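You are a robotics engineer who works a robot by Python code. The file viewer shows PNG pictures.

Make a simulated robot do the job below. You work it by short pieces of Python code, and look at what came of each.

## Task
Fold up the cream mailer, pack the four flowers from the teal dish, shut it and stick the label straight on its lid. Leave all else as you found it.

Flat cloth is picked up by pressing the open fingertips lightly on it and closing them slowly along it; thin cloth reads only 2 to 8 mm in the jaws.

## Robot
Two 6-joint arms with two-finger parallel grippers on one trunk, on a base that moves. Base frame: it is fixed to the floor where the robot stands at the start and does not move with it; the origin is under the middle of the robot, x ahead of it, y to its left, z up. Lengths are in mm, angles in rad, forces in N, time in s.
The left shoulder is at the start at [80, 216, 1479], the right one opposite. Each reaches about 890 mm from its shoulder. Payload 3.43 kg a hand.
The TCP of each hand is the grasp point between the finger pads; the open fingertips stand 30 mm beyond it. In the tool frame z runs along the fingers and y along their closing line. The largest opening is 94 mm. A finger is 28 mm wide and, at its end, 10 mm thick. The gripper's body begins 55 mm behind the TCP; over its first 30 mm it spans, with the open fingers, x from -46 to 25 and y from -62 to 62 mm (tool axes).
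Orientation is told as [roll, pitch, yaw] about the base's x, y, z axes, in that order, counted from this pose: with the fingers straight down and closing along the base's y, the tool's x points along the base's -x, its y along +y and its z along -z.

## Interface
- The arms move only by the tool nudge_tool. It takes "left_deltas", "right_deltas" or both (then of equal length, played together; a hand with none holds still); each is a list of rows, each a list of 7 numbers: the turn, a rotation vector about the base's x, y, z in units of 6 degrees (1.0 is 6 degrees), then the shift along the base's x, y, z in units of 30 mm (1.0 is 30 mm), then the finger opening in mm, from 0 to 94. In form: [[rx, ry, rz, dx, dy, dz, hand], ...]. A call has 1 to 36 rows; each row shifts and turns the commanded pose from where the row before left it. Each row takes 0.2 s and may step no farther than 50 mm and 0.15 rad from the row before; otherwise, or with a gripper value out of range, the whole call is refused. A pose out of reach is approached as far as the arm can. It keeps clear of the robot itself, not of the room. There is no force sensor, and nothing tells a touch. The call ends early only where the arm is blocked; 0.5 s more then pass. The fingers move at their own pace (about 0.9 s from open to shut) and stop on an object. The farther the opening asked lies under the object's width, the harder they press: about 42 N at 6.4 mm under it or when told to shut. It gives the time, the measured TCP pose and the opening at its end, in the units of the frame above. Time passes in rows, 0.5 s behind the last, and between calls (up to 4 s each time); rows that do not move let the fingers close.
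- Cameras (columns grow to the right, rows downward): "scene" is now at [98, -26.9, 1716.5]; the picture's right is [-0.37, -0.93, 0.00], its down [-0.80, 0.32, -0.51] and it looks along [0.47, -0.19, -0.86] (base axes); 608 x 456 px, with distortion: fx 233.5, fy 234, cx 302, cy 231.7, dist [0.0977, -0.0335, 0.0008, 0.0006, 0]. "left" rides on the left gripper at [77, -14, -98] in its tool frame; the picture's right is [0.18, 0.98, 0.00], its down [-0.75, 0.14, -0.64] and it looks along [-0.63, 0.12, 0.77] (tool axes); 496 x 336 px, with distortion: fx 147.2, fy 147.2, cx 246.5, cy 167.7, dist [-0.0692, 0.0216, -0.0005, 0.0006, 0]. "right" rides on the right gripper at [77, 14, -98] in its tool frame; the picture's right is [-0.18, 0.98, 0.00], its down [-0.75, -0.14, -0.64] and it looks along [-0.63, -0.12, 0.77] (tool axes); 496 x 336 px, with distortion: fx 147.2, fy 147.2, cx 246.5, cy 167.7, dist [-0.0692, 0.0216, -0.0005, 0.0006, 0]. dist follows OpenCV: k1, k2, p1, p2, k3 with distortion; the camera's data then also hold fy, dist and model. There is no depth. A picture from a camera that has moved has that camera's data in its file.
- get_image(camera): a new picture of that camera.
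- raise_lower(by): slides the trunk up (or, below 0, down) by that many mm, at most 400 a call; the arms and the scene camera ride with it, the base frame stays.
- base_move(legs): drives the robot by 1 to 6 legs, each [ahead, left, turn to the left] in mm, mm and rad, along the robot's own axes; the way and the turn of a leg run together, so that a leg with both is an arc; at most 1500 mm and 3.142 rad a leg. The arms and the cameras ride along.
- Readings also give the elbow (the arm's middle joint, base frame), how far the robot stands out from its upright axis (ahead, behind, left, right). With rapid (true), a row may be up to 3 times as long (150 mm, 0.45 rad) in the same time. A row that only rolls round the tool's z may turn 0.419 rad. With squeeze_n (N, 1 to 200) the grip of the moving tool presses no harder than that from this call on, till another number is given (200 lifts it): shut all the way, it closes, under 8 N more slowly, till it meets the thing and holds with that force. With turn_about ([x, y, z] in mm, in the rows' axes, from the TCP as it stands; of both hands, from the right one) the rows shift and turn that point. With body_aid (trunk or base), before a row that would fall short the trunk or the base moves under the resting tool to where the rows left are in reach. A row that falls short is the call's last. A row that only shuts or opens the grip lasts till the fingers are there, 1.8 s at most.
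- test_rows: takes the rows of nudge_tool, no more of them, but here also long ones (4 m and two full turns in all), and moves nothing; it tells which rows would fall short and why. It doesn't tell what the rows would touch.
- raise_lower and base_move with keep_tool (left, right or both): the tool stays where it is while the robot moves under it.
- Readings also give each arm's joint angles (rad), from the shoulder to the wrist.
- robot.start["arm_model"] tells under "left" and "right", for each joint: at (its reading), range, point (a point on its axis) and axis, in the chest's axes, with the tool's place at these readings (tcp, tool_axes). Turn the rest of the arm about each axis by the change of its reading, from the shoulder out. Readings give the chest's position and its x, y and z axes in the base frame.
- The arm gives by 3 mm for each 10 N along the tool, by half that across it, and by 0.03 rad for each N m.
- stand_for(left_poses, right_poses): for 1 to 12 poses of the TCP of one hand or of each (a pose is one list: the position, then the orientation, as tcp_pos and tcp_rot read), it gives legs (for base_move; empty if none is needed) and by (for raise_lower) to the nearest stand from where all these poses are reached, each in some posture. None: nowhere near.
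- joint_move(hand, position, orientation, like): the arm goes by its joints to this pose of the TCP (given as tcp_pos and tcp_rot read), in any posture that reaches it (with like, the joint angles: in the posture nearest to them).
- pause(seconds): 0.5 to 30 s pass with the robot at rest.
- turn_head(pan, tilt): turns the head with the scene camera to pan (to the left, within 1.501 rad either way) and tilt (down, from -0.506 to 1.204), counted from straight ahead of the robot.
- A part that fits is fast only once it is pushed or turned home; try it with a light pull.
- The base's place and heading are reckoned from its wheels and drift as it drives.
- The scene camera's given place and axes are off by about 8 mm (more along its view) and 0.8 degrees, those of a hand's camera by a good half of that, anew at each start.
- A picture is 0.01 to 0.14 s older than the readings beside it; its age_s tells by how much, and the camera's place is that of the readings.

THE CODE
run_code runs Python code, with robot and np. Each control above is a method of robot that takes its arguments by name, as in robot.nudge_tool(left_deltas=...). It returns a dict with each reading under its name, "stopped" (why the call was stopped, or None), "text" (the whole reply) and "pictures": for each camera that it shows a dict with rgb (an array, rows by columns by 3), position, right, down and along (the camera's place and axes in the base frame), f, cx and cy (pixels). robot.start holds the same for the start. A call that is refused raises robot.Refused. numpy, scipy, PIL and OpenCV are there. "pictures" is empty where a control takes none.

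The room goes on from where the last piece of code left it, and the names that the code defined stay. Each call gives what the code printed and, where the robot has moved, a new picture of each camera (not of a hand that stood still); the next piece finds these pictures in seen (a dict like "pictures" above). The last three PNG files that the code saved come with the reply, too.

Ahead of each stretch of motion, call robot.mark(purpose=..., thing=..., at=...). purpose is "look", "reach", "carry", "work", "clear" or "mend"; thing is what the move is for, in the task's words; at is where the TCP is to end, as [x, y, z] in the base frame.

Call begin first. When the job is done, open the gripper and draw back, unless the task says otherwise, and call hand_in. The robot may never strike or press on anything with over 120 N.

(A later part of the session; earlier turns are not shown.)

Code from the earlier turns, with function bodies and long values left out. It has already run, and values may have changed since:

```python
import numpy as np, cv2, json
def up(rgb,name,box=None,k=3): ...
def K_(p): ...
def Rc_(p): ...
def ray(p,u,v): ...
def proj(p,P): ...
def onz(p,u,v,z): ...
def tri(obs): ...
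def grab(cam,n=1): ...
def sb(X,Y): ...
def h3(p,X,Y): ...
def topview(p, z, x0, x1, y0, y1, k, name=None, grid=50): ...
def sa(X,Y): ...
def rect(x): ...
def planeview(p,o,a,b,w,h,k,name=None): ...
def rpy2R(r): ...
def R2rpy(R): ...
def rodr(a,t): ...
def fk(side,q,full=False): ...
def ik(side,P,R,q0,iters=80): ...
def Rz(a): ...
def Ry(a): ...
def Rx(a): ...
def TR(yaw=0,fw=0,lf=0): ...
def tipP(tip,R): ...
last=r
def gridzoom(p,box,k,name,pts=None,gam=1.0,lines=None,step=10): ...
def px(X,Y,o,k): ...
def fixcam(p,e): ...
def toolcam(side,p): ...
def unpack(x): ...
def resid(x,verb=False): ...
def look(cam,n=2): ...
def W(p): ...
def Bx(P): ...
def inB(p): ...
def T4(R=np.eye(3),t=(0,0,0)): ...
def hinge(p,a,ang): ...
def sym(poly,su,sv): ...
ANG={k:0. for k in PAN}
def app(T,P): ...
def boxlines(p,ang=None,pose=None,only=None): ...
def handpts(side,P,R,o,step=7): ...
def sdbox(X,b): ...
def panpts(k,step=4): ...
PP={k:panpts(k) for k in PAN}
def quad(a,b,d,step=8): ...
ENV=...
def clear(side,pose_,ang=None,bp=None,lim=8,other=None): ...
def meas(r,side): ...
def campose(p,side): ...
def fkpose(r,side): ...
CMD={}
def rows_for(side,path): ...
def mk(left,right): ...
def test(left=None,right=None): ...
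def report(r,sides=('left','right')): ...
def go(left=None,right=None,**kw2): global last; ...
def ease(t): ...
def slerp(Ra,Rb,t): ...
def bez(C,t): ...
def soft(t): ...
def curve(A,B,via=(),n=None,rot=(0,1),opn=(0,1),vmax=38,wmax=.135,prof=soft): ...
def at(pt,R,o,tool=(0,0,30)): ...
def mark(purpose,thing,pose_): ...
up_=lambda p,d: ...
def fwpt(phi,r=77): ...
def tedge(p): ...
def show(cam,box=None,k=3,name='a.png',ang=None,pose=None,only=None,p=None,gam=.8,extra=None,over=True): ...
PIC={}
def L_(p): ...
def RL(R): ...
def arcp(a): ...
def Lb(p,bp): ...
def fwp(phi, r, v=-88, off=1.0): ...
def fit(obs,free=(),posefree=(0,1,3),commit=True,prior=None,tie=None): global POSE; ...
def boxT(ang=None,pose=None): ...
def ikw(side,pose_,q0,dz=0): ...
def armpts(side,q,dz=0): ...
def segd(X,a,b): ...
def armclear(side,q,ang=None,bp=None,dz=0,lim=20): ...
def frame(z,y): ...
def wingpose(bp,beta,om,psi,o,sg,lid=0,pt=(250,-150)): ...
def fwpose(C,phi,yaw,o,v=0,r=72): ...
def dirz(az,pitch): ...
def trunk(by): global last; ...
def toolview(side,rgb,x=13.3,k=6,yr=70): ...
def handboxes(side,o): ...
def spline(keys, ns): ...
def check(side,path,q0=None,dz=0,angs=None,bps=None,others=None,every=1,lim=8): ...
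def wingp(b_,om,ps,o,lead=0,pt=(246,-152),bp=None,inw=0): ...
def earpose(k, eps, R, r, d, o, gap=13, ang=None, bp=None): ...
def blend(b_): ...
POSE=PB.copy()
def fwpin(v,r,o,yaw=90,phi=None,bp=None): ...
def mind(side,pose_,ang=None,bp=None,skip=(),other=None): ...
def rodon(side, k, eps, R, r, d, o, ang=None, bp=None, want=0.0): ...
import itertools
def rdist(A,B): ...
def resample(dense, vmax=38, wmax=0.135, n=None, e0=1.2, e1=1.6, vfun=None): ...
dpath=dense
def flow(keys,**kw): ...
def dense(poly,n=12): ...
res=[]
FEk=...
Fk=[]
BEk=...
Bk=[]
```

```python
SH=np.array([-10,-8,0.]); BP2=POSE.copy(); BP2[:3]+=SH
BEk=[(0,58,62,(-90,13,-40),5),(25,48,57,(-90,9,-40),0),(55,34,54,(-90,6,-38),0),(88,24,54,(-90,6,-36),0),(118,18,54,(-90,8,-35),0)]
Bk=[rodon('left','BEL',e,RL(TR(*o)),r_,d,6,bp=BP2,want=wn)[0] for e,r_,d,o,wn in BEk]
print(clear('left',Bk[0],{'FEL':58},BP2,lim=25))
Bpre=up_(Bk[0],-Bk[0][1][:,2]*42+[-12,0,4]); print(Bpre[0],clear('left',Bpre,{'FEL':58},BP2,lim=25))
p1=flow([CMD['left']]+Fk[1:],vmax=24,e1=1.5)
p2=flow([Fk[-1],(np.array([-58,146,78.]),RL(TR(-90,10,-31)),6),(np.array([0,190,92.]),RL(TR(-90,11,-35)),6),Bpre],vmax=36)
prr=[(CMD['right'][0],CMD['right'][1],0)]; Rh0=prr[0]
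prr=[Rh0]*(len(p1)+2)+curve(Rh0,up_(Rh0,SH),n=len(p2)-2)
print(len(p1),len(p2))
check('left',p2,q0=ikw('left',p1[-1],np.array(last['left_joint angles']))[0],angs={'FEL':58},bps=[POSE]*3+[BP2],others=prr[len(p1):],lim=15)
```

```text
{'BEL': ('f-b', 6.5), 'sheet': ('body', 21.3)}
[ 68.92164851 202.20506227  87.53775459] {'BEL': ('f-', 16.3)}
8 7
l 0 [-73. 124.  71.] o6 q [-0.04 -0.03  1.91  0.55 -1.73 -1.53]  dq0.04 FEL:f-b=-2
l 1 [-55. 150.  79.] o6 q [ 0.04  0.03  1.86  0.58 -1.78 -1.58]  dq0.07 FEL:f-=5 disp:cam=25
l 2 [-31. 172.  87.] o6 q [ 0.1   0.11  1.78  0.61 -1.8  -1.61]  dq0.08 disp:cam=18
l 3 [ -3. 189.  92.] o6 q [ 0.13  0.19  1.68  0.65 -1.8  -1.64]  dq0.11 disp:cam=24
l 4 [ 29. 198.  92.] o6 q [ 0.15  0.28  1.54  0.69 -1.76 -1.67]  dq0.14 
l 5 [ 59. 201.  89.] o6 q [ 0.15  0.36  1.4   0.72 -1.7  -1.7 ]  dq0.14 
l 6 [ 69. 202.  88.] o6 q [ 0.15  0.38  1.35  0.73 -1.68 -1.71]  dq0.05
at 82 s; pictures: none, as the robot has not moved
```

```python
p2=flow([Fk[-1],(np.array([-58,143,82.]),RL(TR(-90,10,-30)),6),(np.array([0,184,98.]),RL(TR(-90,11,-33)),6),Bpre],vmax=36)
prr=[Rh0]*(len(p1)+2)+curve(Rh0,up_(Rh0,SH),n=len(p2)-2)
mark('reach','cream mailer: front wall, to hold it',Rh0)
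r=go(None,[Rh0],squeeze_n=40)
if not r['stopped'] and r['right_opening']<9:
    mark('work','cream mailer: fold the front-left ear in',Fk[-1])
    r=go(p1)
    show('scene',(220,110,420,290),6,'s.png',ang={'FEL':120}); show('left',(0,0,496,260),3,'l.png',ang={'FEL':120}); show('right',(0,0,496,260),3,'r.png',ang={'FEL':120})
```

```text
left: cmd [-169.9  168.    43.6] meas-cmd [-1.1 -0.6 -0.1] fk-cmd [-1.4 -1.2  1.1] rot [ 0.1 -0.1  0.3] open 6.8 (cmd 6) q [-0.09 -0.45  2.22  0.19 -1.39 -1.61]
right: cmd [-144.9  -57.8   47.6] meas-cmd [-1.1 -0.5 -1. ] fk-cmd [-2.4 -0.1 -1. ] rot [-0. -0.  0.] open 7.2 (cmd 0) q [-0.72 -0.32  2.14 -0.31 -1.56 -0.72]
t 83.0 stopped None chest [279.8, -289.8, 1349.2]
left: cmd [-80.1 112.3  67.4] meas-cmd [-0.7 -0.2 -0.5] fk-cmd [-1.  -0.9  0.9] rot [-0.  -0.  -0.3] open 6.8 (cmd 6) q [-0.07 -0.06  1.93  0.54 -1.7  -1.51]
right: cmd [-144.9  -57.8   47.6] meas-cmd [-1.3 -0.8 -1.1] fk-cmd [-1.9 -0.1 -0.3] rot [-0.3 -0.1 -0.1] open 7.1 (cmd 0) q [-0.72 -0.32  2.14 -0.31 -1.56 -0.71]
t 85.1 stopped None chest [280.1, -289.9, 1349.2]
at 85 s; pictures: scene, right, left, s.png, l.png, r.png
```

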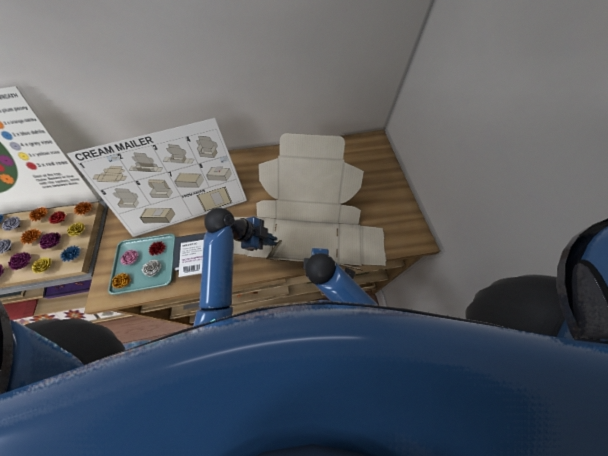

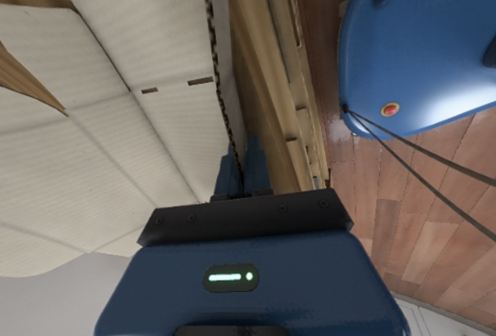

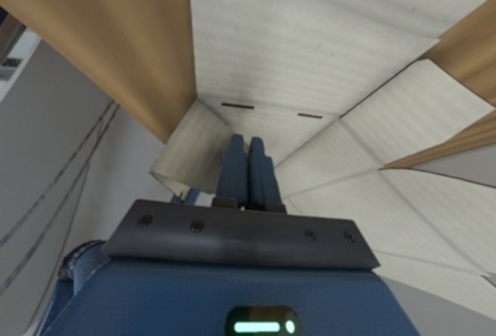

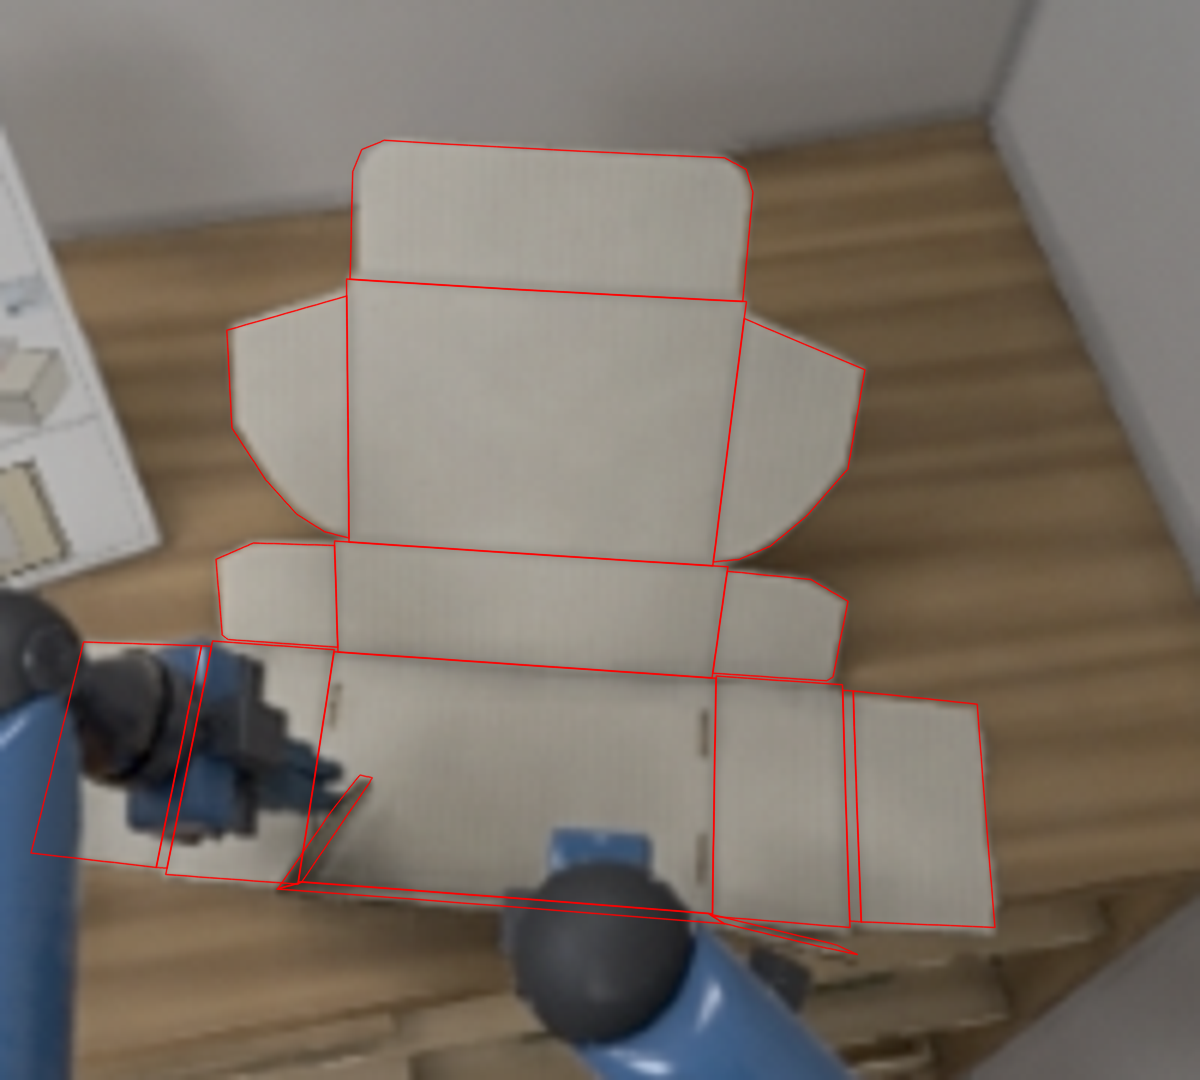

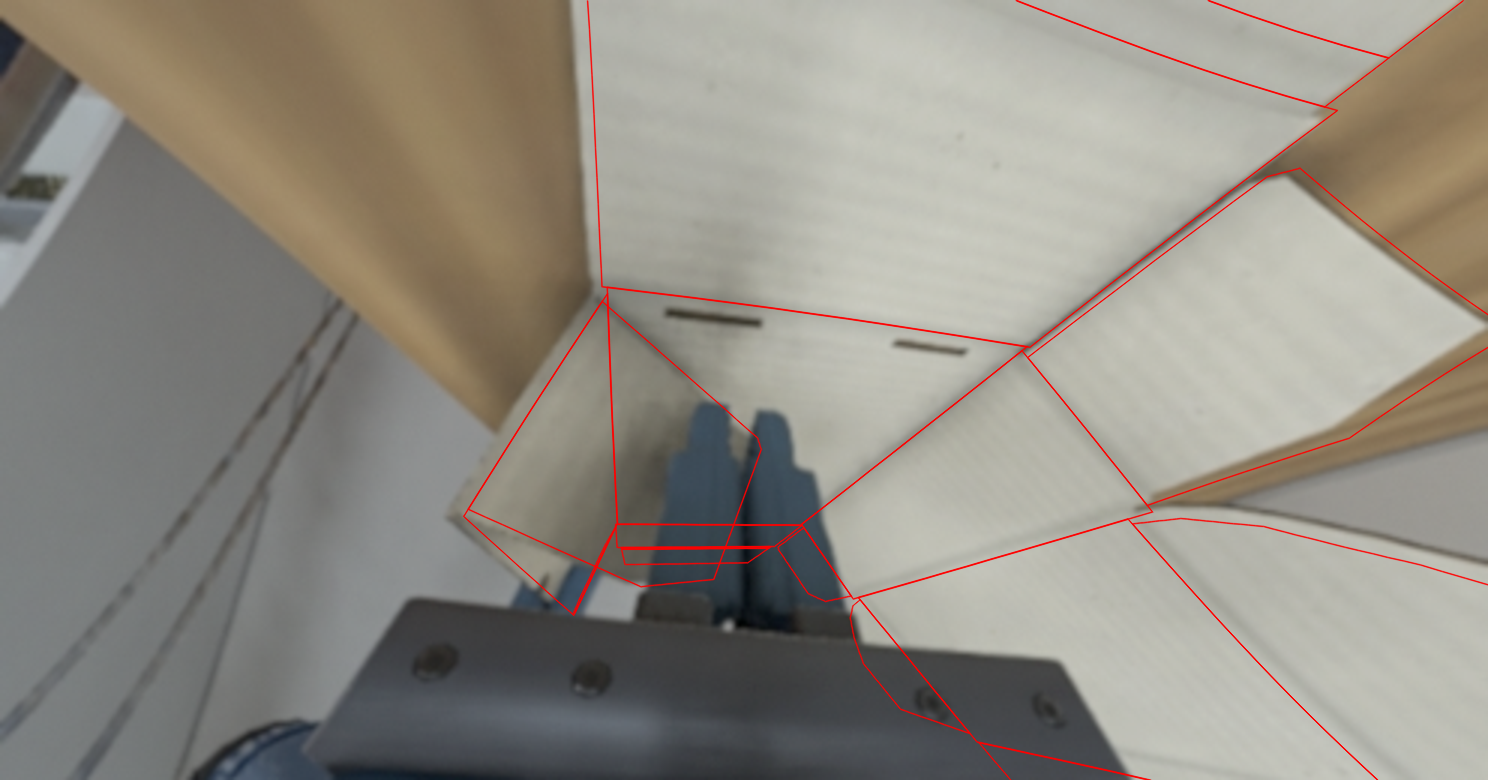

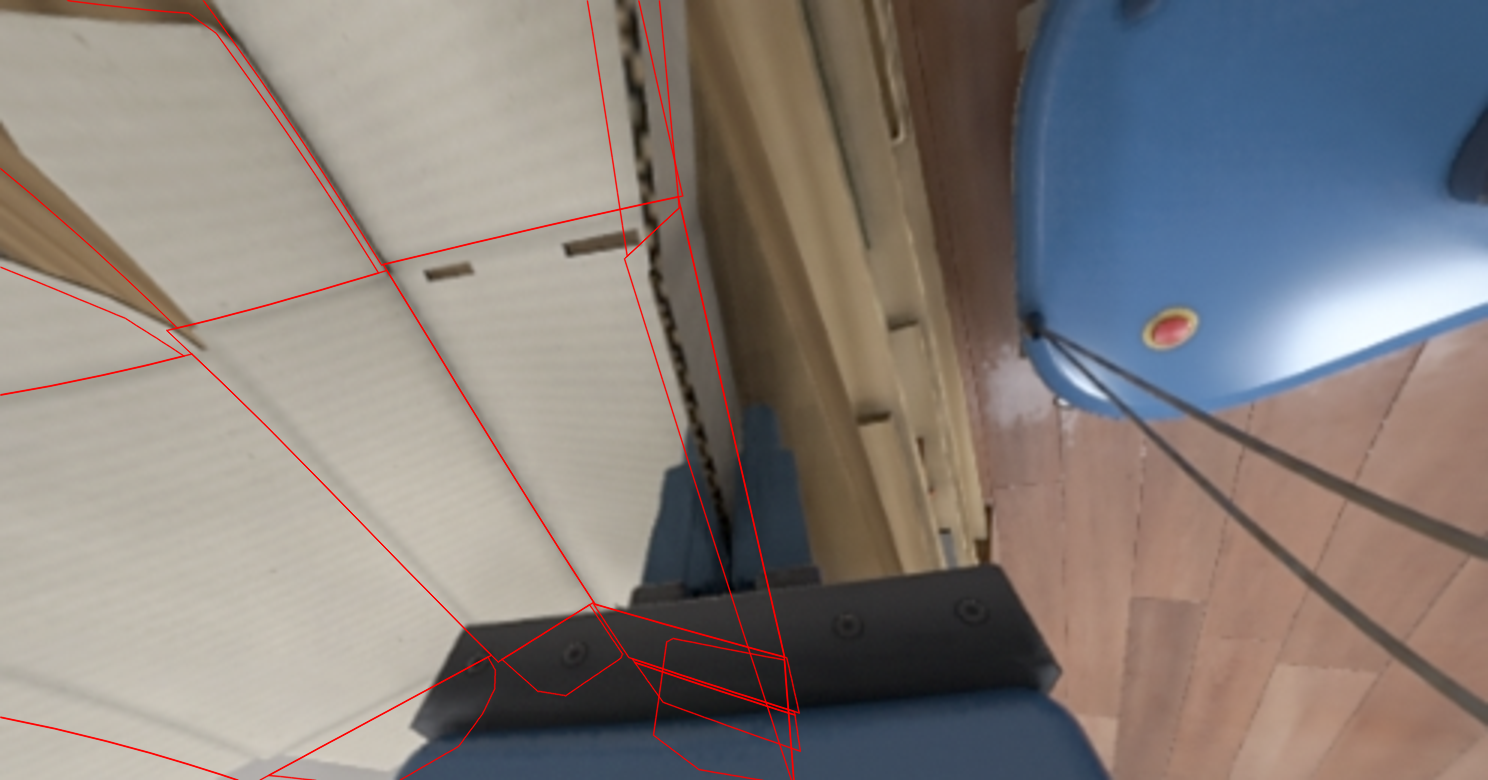

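```python
prr=[Rh0]*2+curve(Rh0,up_(Rh0,SH),n=len(p2)-2)
mark('reach','cream mailer: back-left ear',Bpre)
r=go(p2,prr)
POSE=BP2.copy(); POSE[0]-=1; ANG['FEL']=58
sheetl=lambda p:[(proj(inB(p),np.linspace([117,229,0],[-55,610,0],30)),(0,255,0)),(proj(inB(p),np.linspace([117,229,0],[249,289,262],30)),(0,255,0))]
show('scene',(180,110,420,290),6,'s.png',extra=sheetl); show('left',(0,0,496,260),3,'l.png',extra=sheetl)
```

```text
left: cmd [ 68.9 202.2  87.5] meas-cmd [-0.1 -1.6  0.2] fk-cmd [-1.2 -1.8  1. ] rot [0.3 0.2 0. ] open 6.8 (cmd 6) q [ 0.15  0.38  1.36  0.73 -1.68 -1.7 ]
right: cmd [-154.9  -65.8   47.6] meas-cmd [-1.2 -0.4 -2. ] fk-cmd [-1.7 -0.8 -0.8] rot [-0.1  0.   0.1] open 7.1 (cmd 0) q [-0.73 -0.36  2.17 -0.31 -1.55 -0.71]
t 86.9 stopped None chest [280.0, -289.8, 1349.2]
at 87 s; pictures: scene, right, left, s.png, l.png
```

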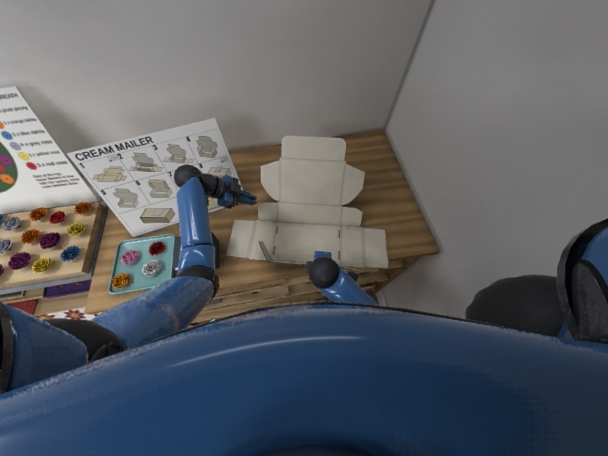

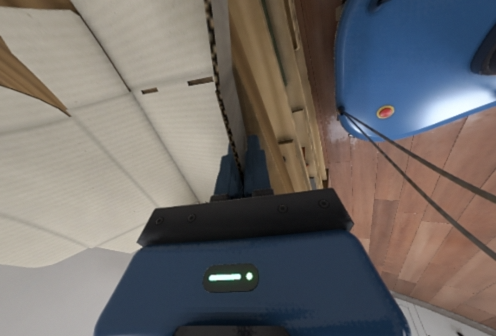

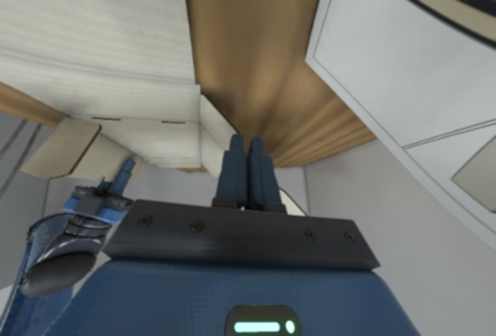

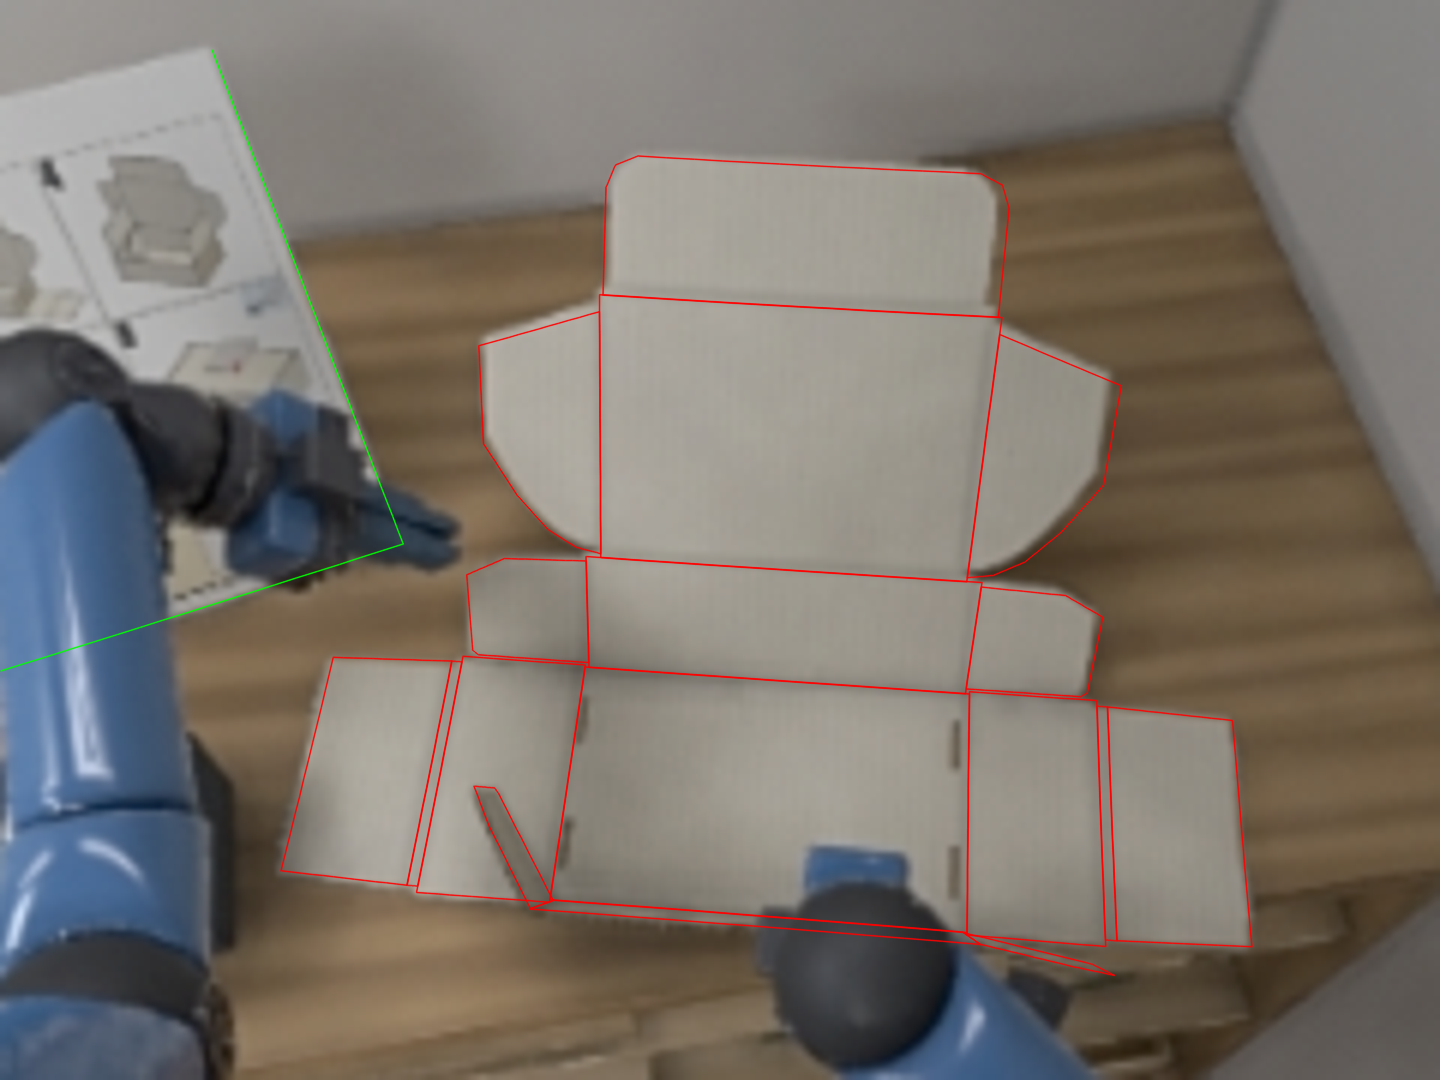

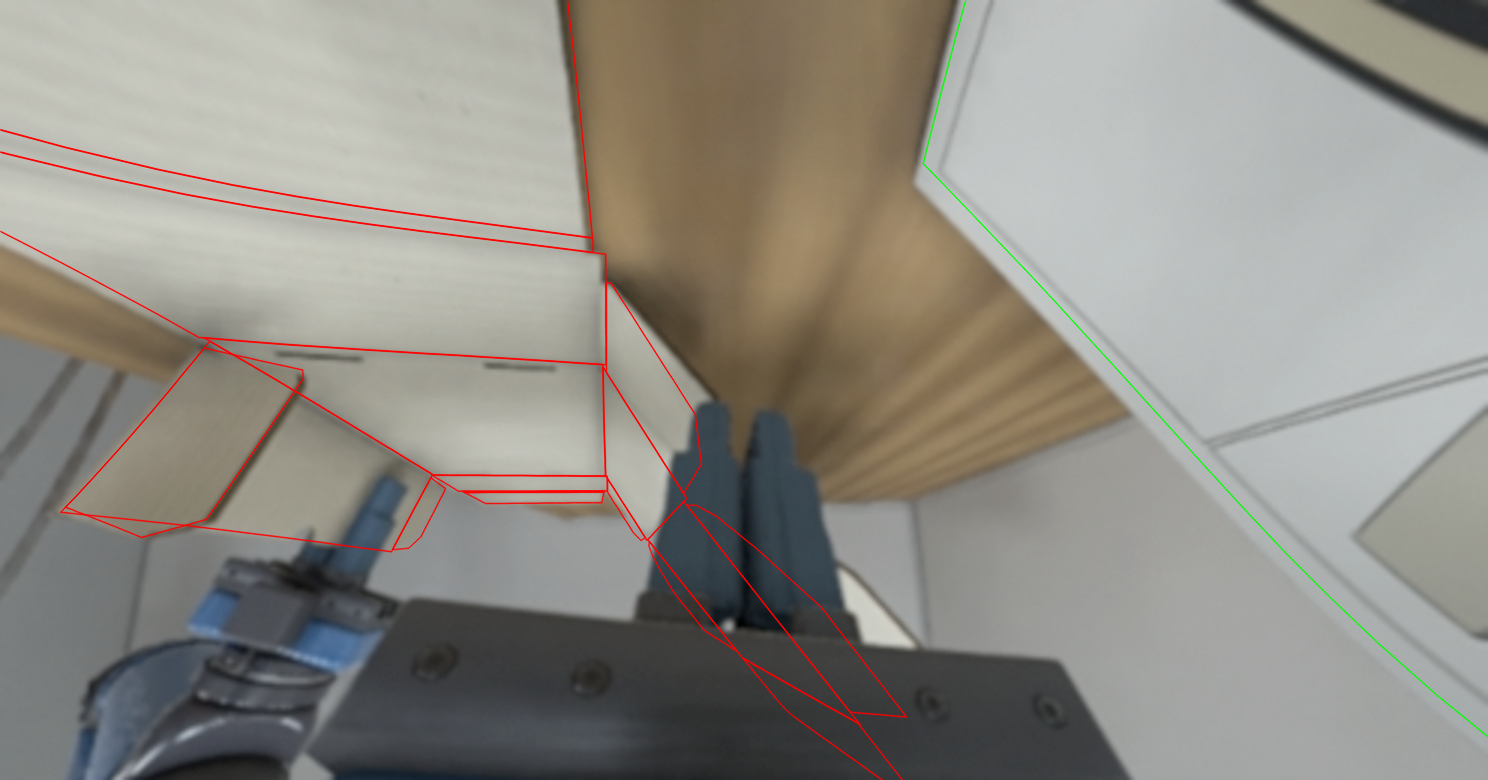

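```python
show('scene',(220,110,420,290),6,'s.png',p=PIC['scene'],over=False); show('left',(0,0,496,260),3,'l.png',p=PIC['left'],over=False)
ps_,pl_=PIC['scene'],PIC['left']
obs=[(ps_,(180,110),6,[('floor',(41.5,116.6),(583,719)),('floor',(-41.5,116.6),(565,843)),('floor',(41.5,-116.6),(956,745)),('floor',(-41.5,-116.6),(954,873)),
   ('WL',(278,180),(483,344)),('WR',(278,-180),(1110,378)),('tuck',((381,-90),(381,90)),(800,161)),('tuck',((310,-109),(365,-107)),(994,250)),('tuck',((310,109),(365,107)),(609,240)),('IL',(72.6,283.5),(331,657)),('IR',(72.6,-283.5),(1233,719)),('IR',(-72.6,-283.5),(1254,948)),('BEL',(138.5,194.5),(467,574)),('BER',(138.5,-194.5),(1100,615))]),
 (pl_,(0,0),3,[('floor',(41.5,116.6),(520,367)),('floor',(-41.5,116.6),(318,356)),('BEL',((85,194.5),(138.5,194.5)),(670,355)),('BEL',(83,193),(607,283)),('WL',((222,180),(278,180)),(885,610)),('FEL',((-85,194.5),(-138.5,194.5)),(255,457)),('FEL',(-138.5,194.5),(207,519)),('FW',(-155.5,120),(58,513))])]
fit(obs,free=['BW','lid','FEL','FW','BEL'])
show('left',(0,0,496,260),3,'l.png',p=pl_)
```

```text
pose [-55.6 -20.1   0.   -2.    0.    0. ] {'BW': 53.3, 'lid': -8.2, 'FEL': 59.1, 'FW': 67.8, 'BEL': -0.5} res [ 0.5  0.4  0.6  0.3  0.5  0.3  0.6 -0.1  0.8 -0.7  0.3 -0.6  0.2 -0.3
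 -0.4  0.2  0.6 -0.2  0.2 -0.3 -0.3  0.2 -0.3  0.1 -0.5  0.2 -1.3  1.
 -1.4 -0.2 -0.3 -1.7 -0.1 -0.8  0.3 -0.2 -0.3 -0.1 -0.  -0.   0.   0.
 -0. ]
at 87 s; pictures: s.png, l.png
```

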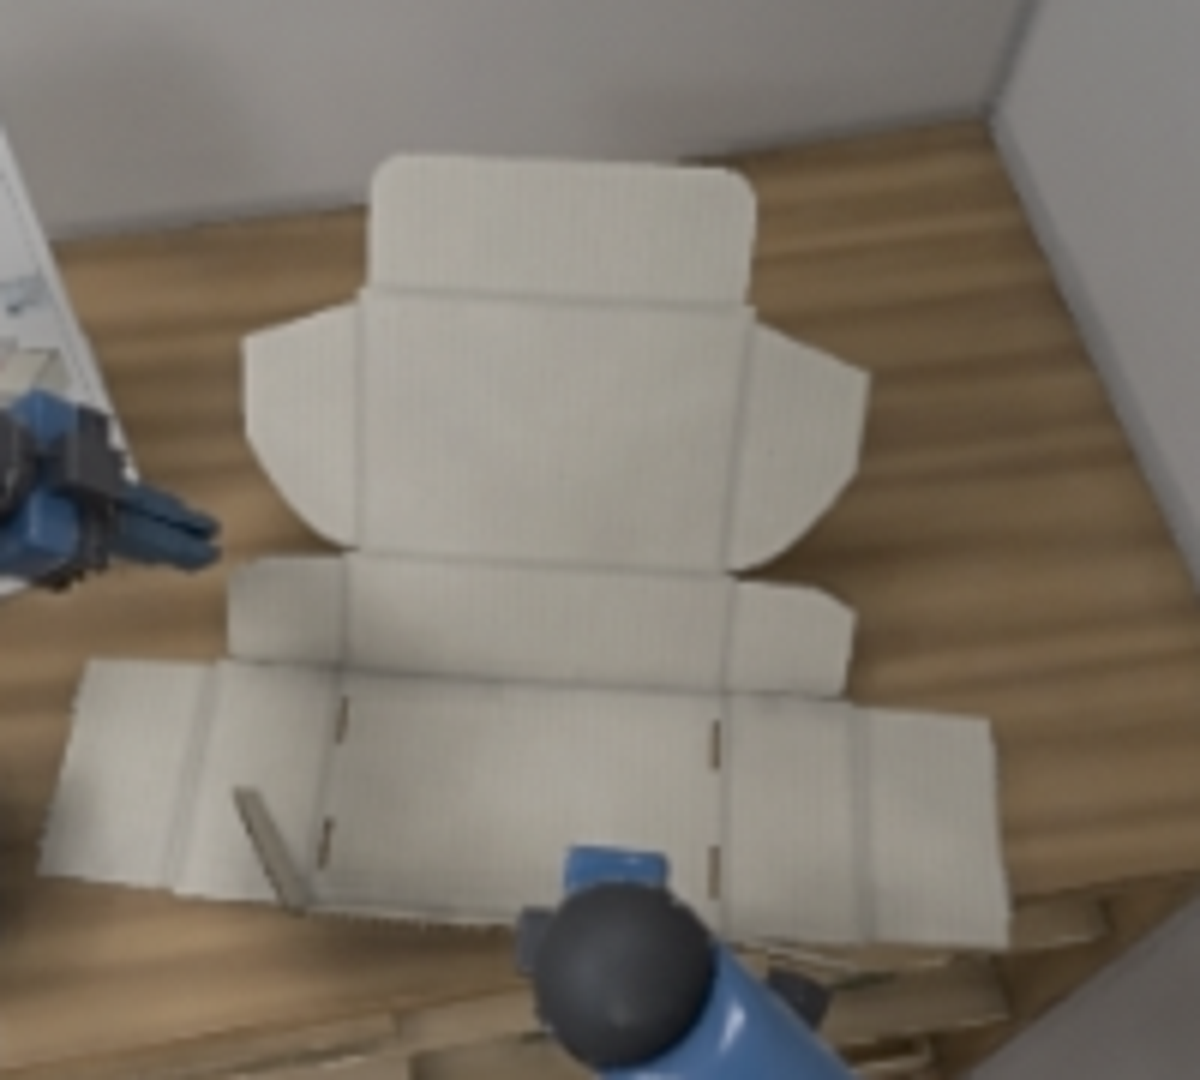

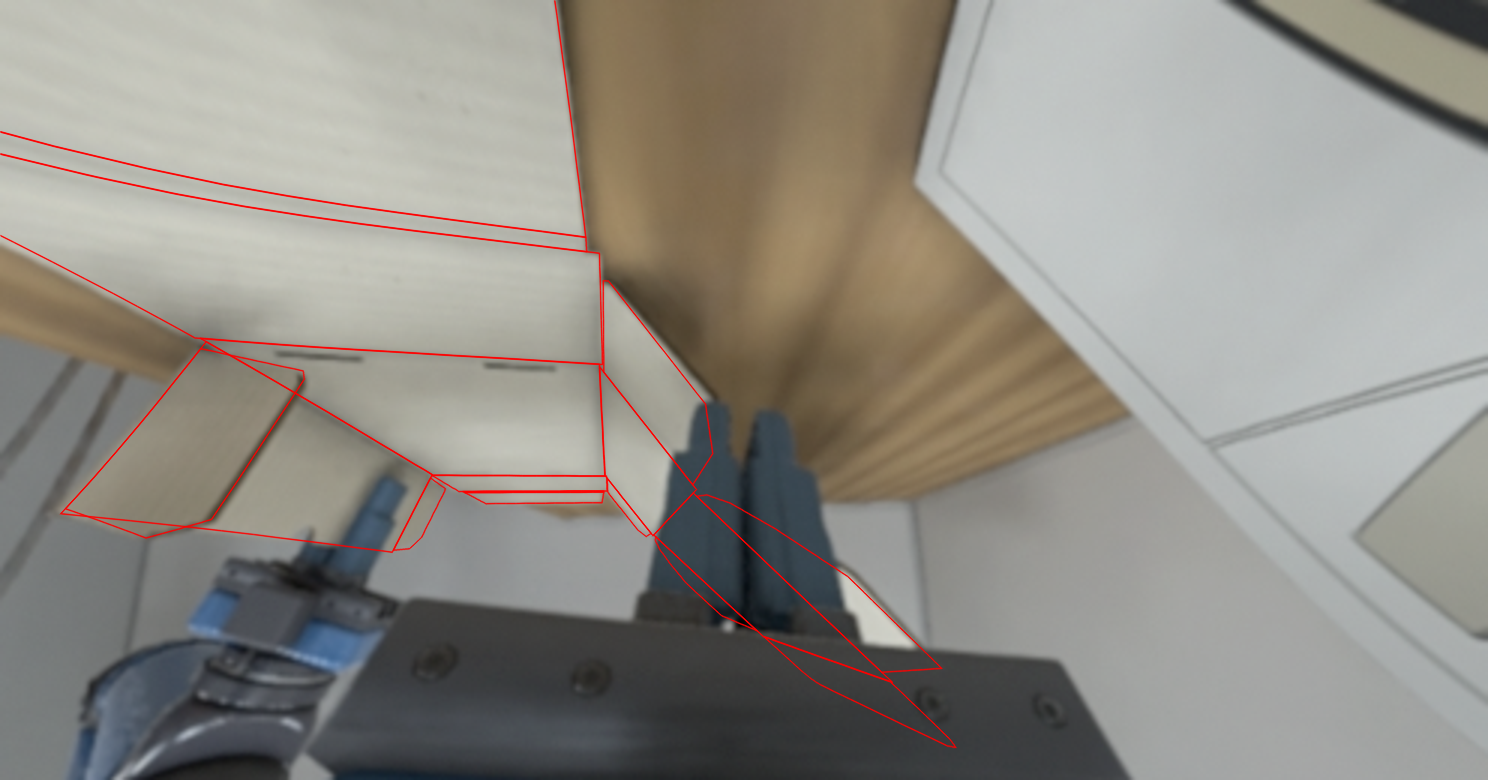

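```python
ENV['sheet']=ENV['sheet']+[-1,-4,0]
ANG['BEL']=0
BEk=[(0,58,62,(-90,12,-40),5,53,-8),(25,48,56,(-90,9,-40),0,58,-7),(55,34,51,(-90,6,-38),0,62,-6),(88,24,51,(-90,6,-36),0,62,-6),(118,18,60,(-90,8,-35),0,60,-6)]
Bk=[rodon('left','BEL',e,RL(TR(*o)),r_,d,6,ang={'BW':b,'lid':l},want=wn)[0] for e,r_,d,o,wn,b,l in BEk]
for k,p in zip(BEk,Bk): print(k[0],p[0].round(0),'tip',(p[0]+30*p[1][:,2]).round(0),clear('left',p,{'BEL':k[0],'BW':k[5],'lid':k[6]},lim=25,other=CMD['right']))
pa=curve(CMD['left'],Bk[0],via=[Bk[0][0]-Bk[0][1][:,2]*28+[2,0,0]],n=4)
pb=flow(Bk,vmax=24,e1=1.5)
check('left',pa,lim=15); print(len(pb))
```

```text
0 [ 93. 176.  43.] tip [ 98. 157.  21.] {'BEL': ('f-b', 6.5), 'sheet': ('body', 11.4)}
25 [ 49. 177.  64.] tip [ 53. 157.  41.] {'BEL': ('f-', 1.5)}
55 [ 15. 161.  68.] tip [ 17. 142.  44.] {'BEL': ('f-', 1.5)}
88 [ -8. 131.  69.] tip [ -6. 114.  45.] {'BEL': ('f-', 1.5)}
118 [-19.  99.  70.] tip [-16.  82.  45.] {'FEL': ('body', 16.7), 'BEL': ('f+', 1.5)}
l 0 [ 75. 199.  80.] o6 q [ 0.14  0.4   1.3   0.73 -1.65 -1.72]  dq0.07 BEL:f-=12
l 1 [ 85. 191.  65.] o6 q [ 0.12  0.43  1.21  0.73 -1.59 -1.75]  dq0.09 BEL:f-=10 sheet:body=22
l 2 [ 91. 181.  50.] o6 q [ 0.1   0.45  1.13  0.72 -1.54 -1.77]  dq0.07 BEL:f-b=9 sheet:body=14
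l 3 [ 93. 176.  43.] o6 q [ 0.09  0.45  1.1   0.72 -1.52 -1.78]  dq0.03 BEL:f-b=7 sheet:body=11
8
at 87 s; pictures: none, as the robot has not moved
```

```python
Bk[0]=up_(Bk[0],-Bk[0][1][:,2]*9+[-1,0,0]); print(clear('left',Bk[0],lim=25))
pa=curve(CMD['left'],Bk[0],via=[Bk[0][0]-Bk[0][1][:,2]*22+[2,0,0]],n=3)
pb=flow(Bk,vmax=22,e1=1.5)
mark('work','cream mailer: fold the back-left ear in',Bk[-1])
r=go(pa+pb)
A_={'BEL':118,'BW':60,'lid':-6}
show('scene',(220,110,420,290),6,'s.png',ang=A_); show('left',(0,0,496,260),3,'l.png',ang=A_); show('right',(0,0,496,260),3,'r.png',ang=A_)
```

```text
{'BEL': ('f-b', 8.3), 'sheet': ('body', 14.7)}
left: cmd [-19.4  99.3  69.5] meas-cmd [ 0.  -3.4  0.4] fk-cmd [-0.6 -2.5  1. ] rot [-0.2  0.3 -0.2] open 6.9 (cmd 6) q [-0.08  0.12  1.7   0.62 -1.69 -1.5 ]
right: cmd [-154.9  -65.8   47.6] meas-cmd [-1.3 -0.5 -1.9] fk-cmd [-1.1 -0.4 -0.3] rot [-0.1  0.1 -0.1] open 7.1 (cmd 0) q [-0.73 -0.36  2.17 -0.31 -1.56 -0.71]
t 90.3 stopped None chest [280.0, -289.7, 1349.2]
at 90 s; pictures: scene, left, s.png, l.png, r.png
```

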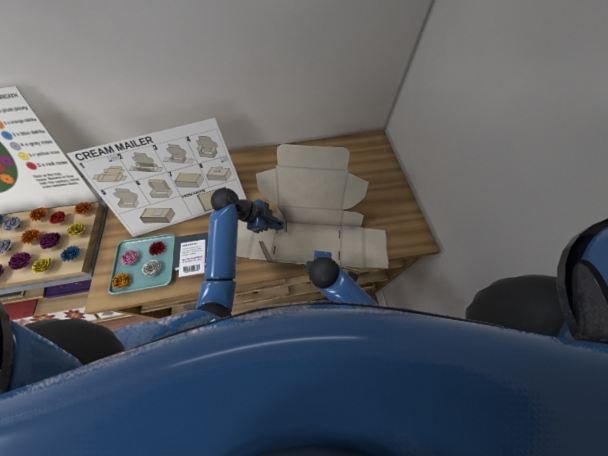

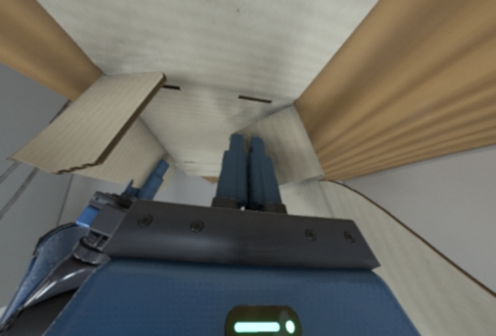

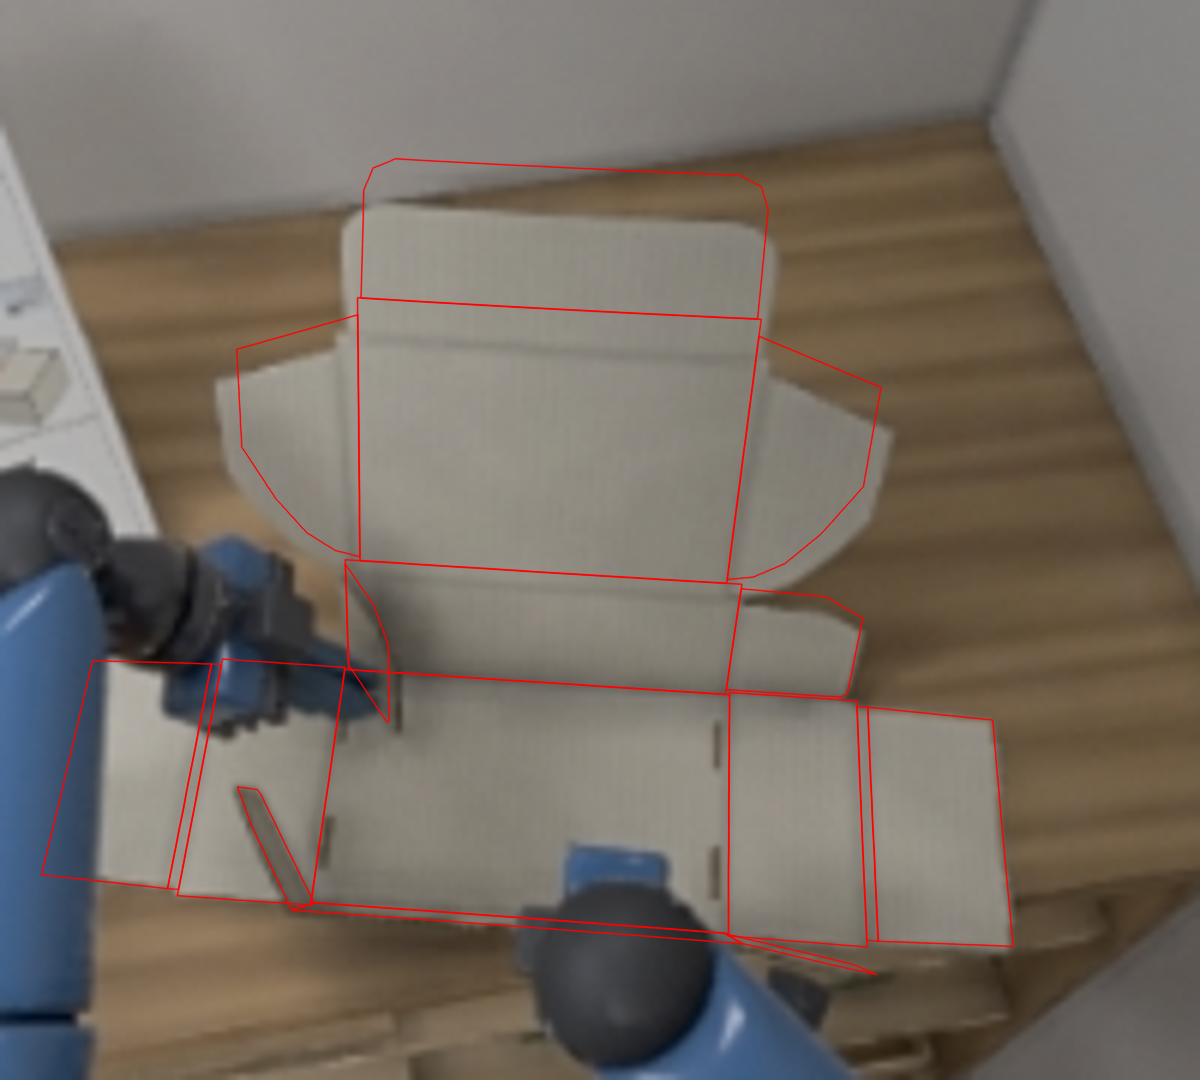

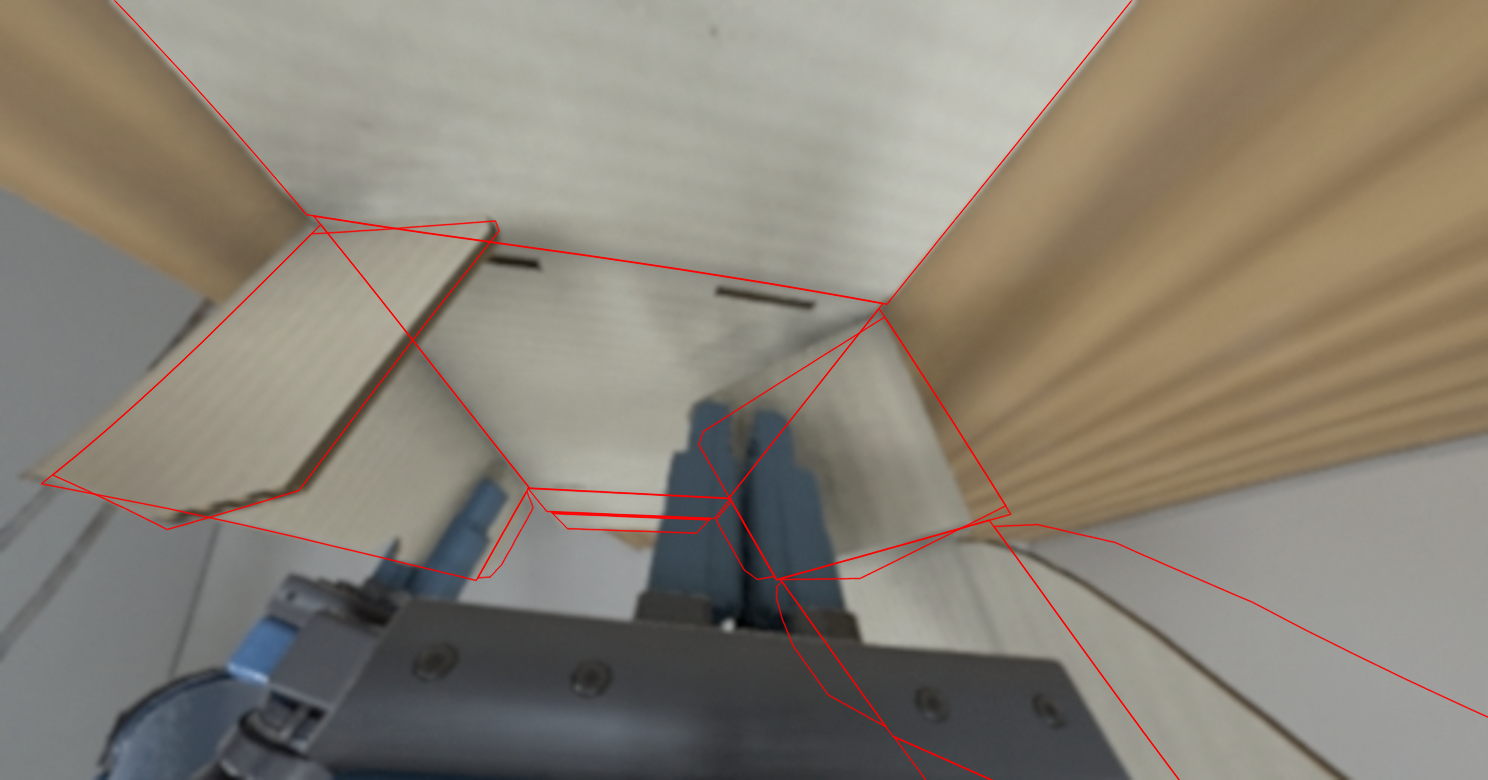

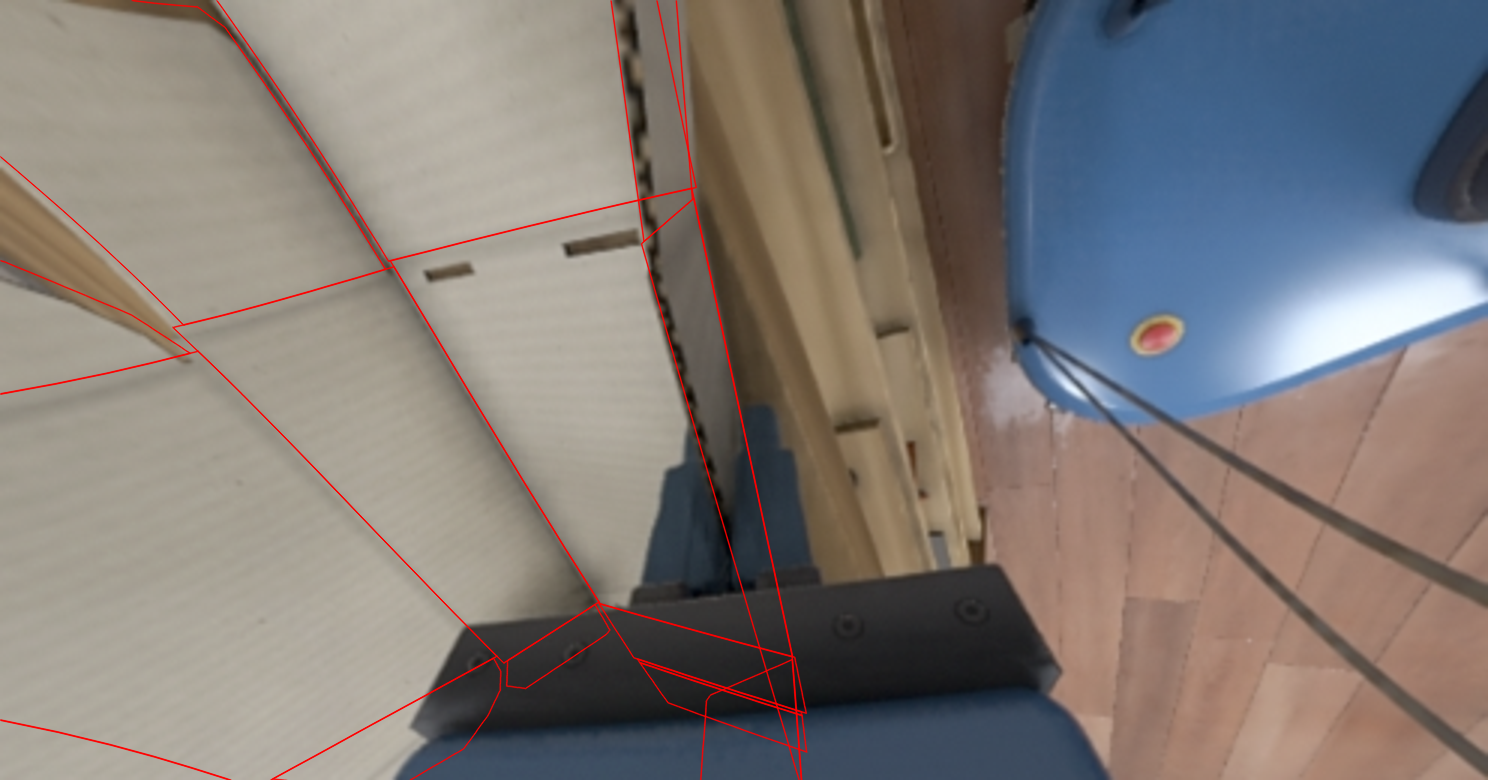

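```python
def tilt(bp,pitch,roll,piv=(78.5,-122.5,-1.5),shift=(0,0,0)):
    b=np.array(bp,float).copy(); P0=app(boxT({},b)['floor'],piv); b[4]=pitch; b[5]=roll
    b[:3]+=P0-app(boxT({},b)['floor'],piv)+np.array(shift,float); return b
def ride(pose_,b0,b1):
    M=boxT({},b1)['floor']@np.linalg.inv(boxT({},b0)['floor']); return (app(M,pose_[0]),M[:3,:3]@pose_[1],pose_[2])
def onpanel(side,k,ang,bp,R,uv,o,want=0.,also=(),sg=-1,hi=70,tool=(0,0,30)):
    # fingertip centre off the outer (sg=-1) or inner face of panel k at uv, just touching
    T=boxT(ang,bp); X=np.vstack([app(T[j],PP[j]) for j in (k,)+tuple(also)]); hb=handboxes(side,o)[:4]; lo=0
    f=lambda g:at(app(T[k],[uv[0],uv[1],sg*g]),R,o,tool)
    for _ in range(14):
        g=(lo+hi)/2; Xt=(X-f(g)[0])@R
        if min(sdbox(Xt,b).min() for b in hb)>want+1.5: hi=g
        else: lo=g
    return f(hi),hi
def lowest(side,p): return [round(float(X[:,2].min()),1) for X in handpts(side,*p,step=30)]
ANG.update(BEL=58,BW=57,lid=-7,FW=67.5)
BT=tilt(POSE,3.5,5); print(BT)
for yaw,fw,lf in [(-90,52,0),(-90,50,0),(-90,48,0),(-100,50,0),(-90,50,6)]:
    R=RL(TR(yaw,fw,lf))
    tip=app(boxT({},BT)['OL'],[-72,182,0]); tip[2]=12
    p=at(tip,R,6); print(yaw,fw,lf,p[0].round(0),lowest('left',p),clear('left',p,{'OL':-3,'OR':5},BT,lim=12))
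print(app(boxT({'OL':-3},BT)['OL'],[-80,168,-1.5]))
```

```text
[-54.74957369 -20.6911568   15.44047976  -2.01197736   3.5
   5.        ]
-90 52 0 [-143.  164.   30.] [2.5, 16.3, 14.4, 30.7, 15.5, 33.9, 80.5, 56.0] {'OL': ('f+', -0.8), 'SL': ('f+', 6.2), 'disp': ('cam', 23.7)}
-90 50 0 [-142.  164.   31.] [2.8, 17.5, 14.3, 31.5, 19.1, 38.4, 85.9, 59.9] {'OL': ('f+', -1.5), 'SL': ('f+', 6.0), 'disp': ('cam', 23.1)}
-90 48 0 [-142.  164.   32.] [3.1, 18.7, 14.2, 32.3, 22.8, 42.9, 91.2, 63.7] {'OL': ('f+', -2.1), 'SL': ('f+', 5.8), 'disp': ('cam', 22.9)}
-100 50 0 [-142.  164.   31.] [1.1, 15.8, 12.4, 29.6, 13.7, 33.0, 80.8, 64.9] {'FEL': ('body', 10.8), 'OL': ('f+', -2.6), 'SL': ('f+', 7.8), 'disp': ('cam', 22.7)}
-90 50 6 [-142.  162.   31.] [1.4, 16.0, 12.8, 29.9, 14.3, 33.5, 81.1, 63.3] {'FEL': ('body', 7.9), 'OL': ('f+', -1.7), 'SL': ('f+', 7.8)}
[-128.01160998  149.54438798   31.06970259]
at 90 s; pictures: none, as the robot has not moved
```

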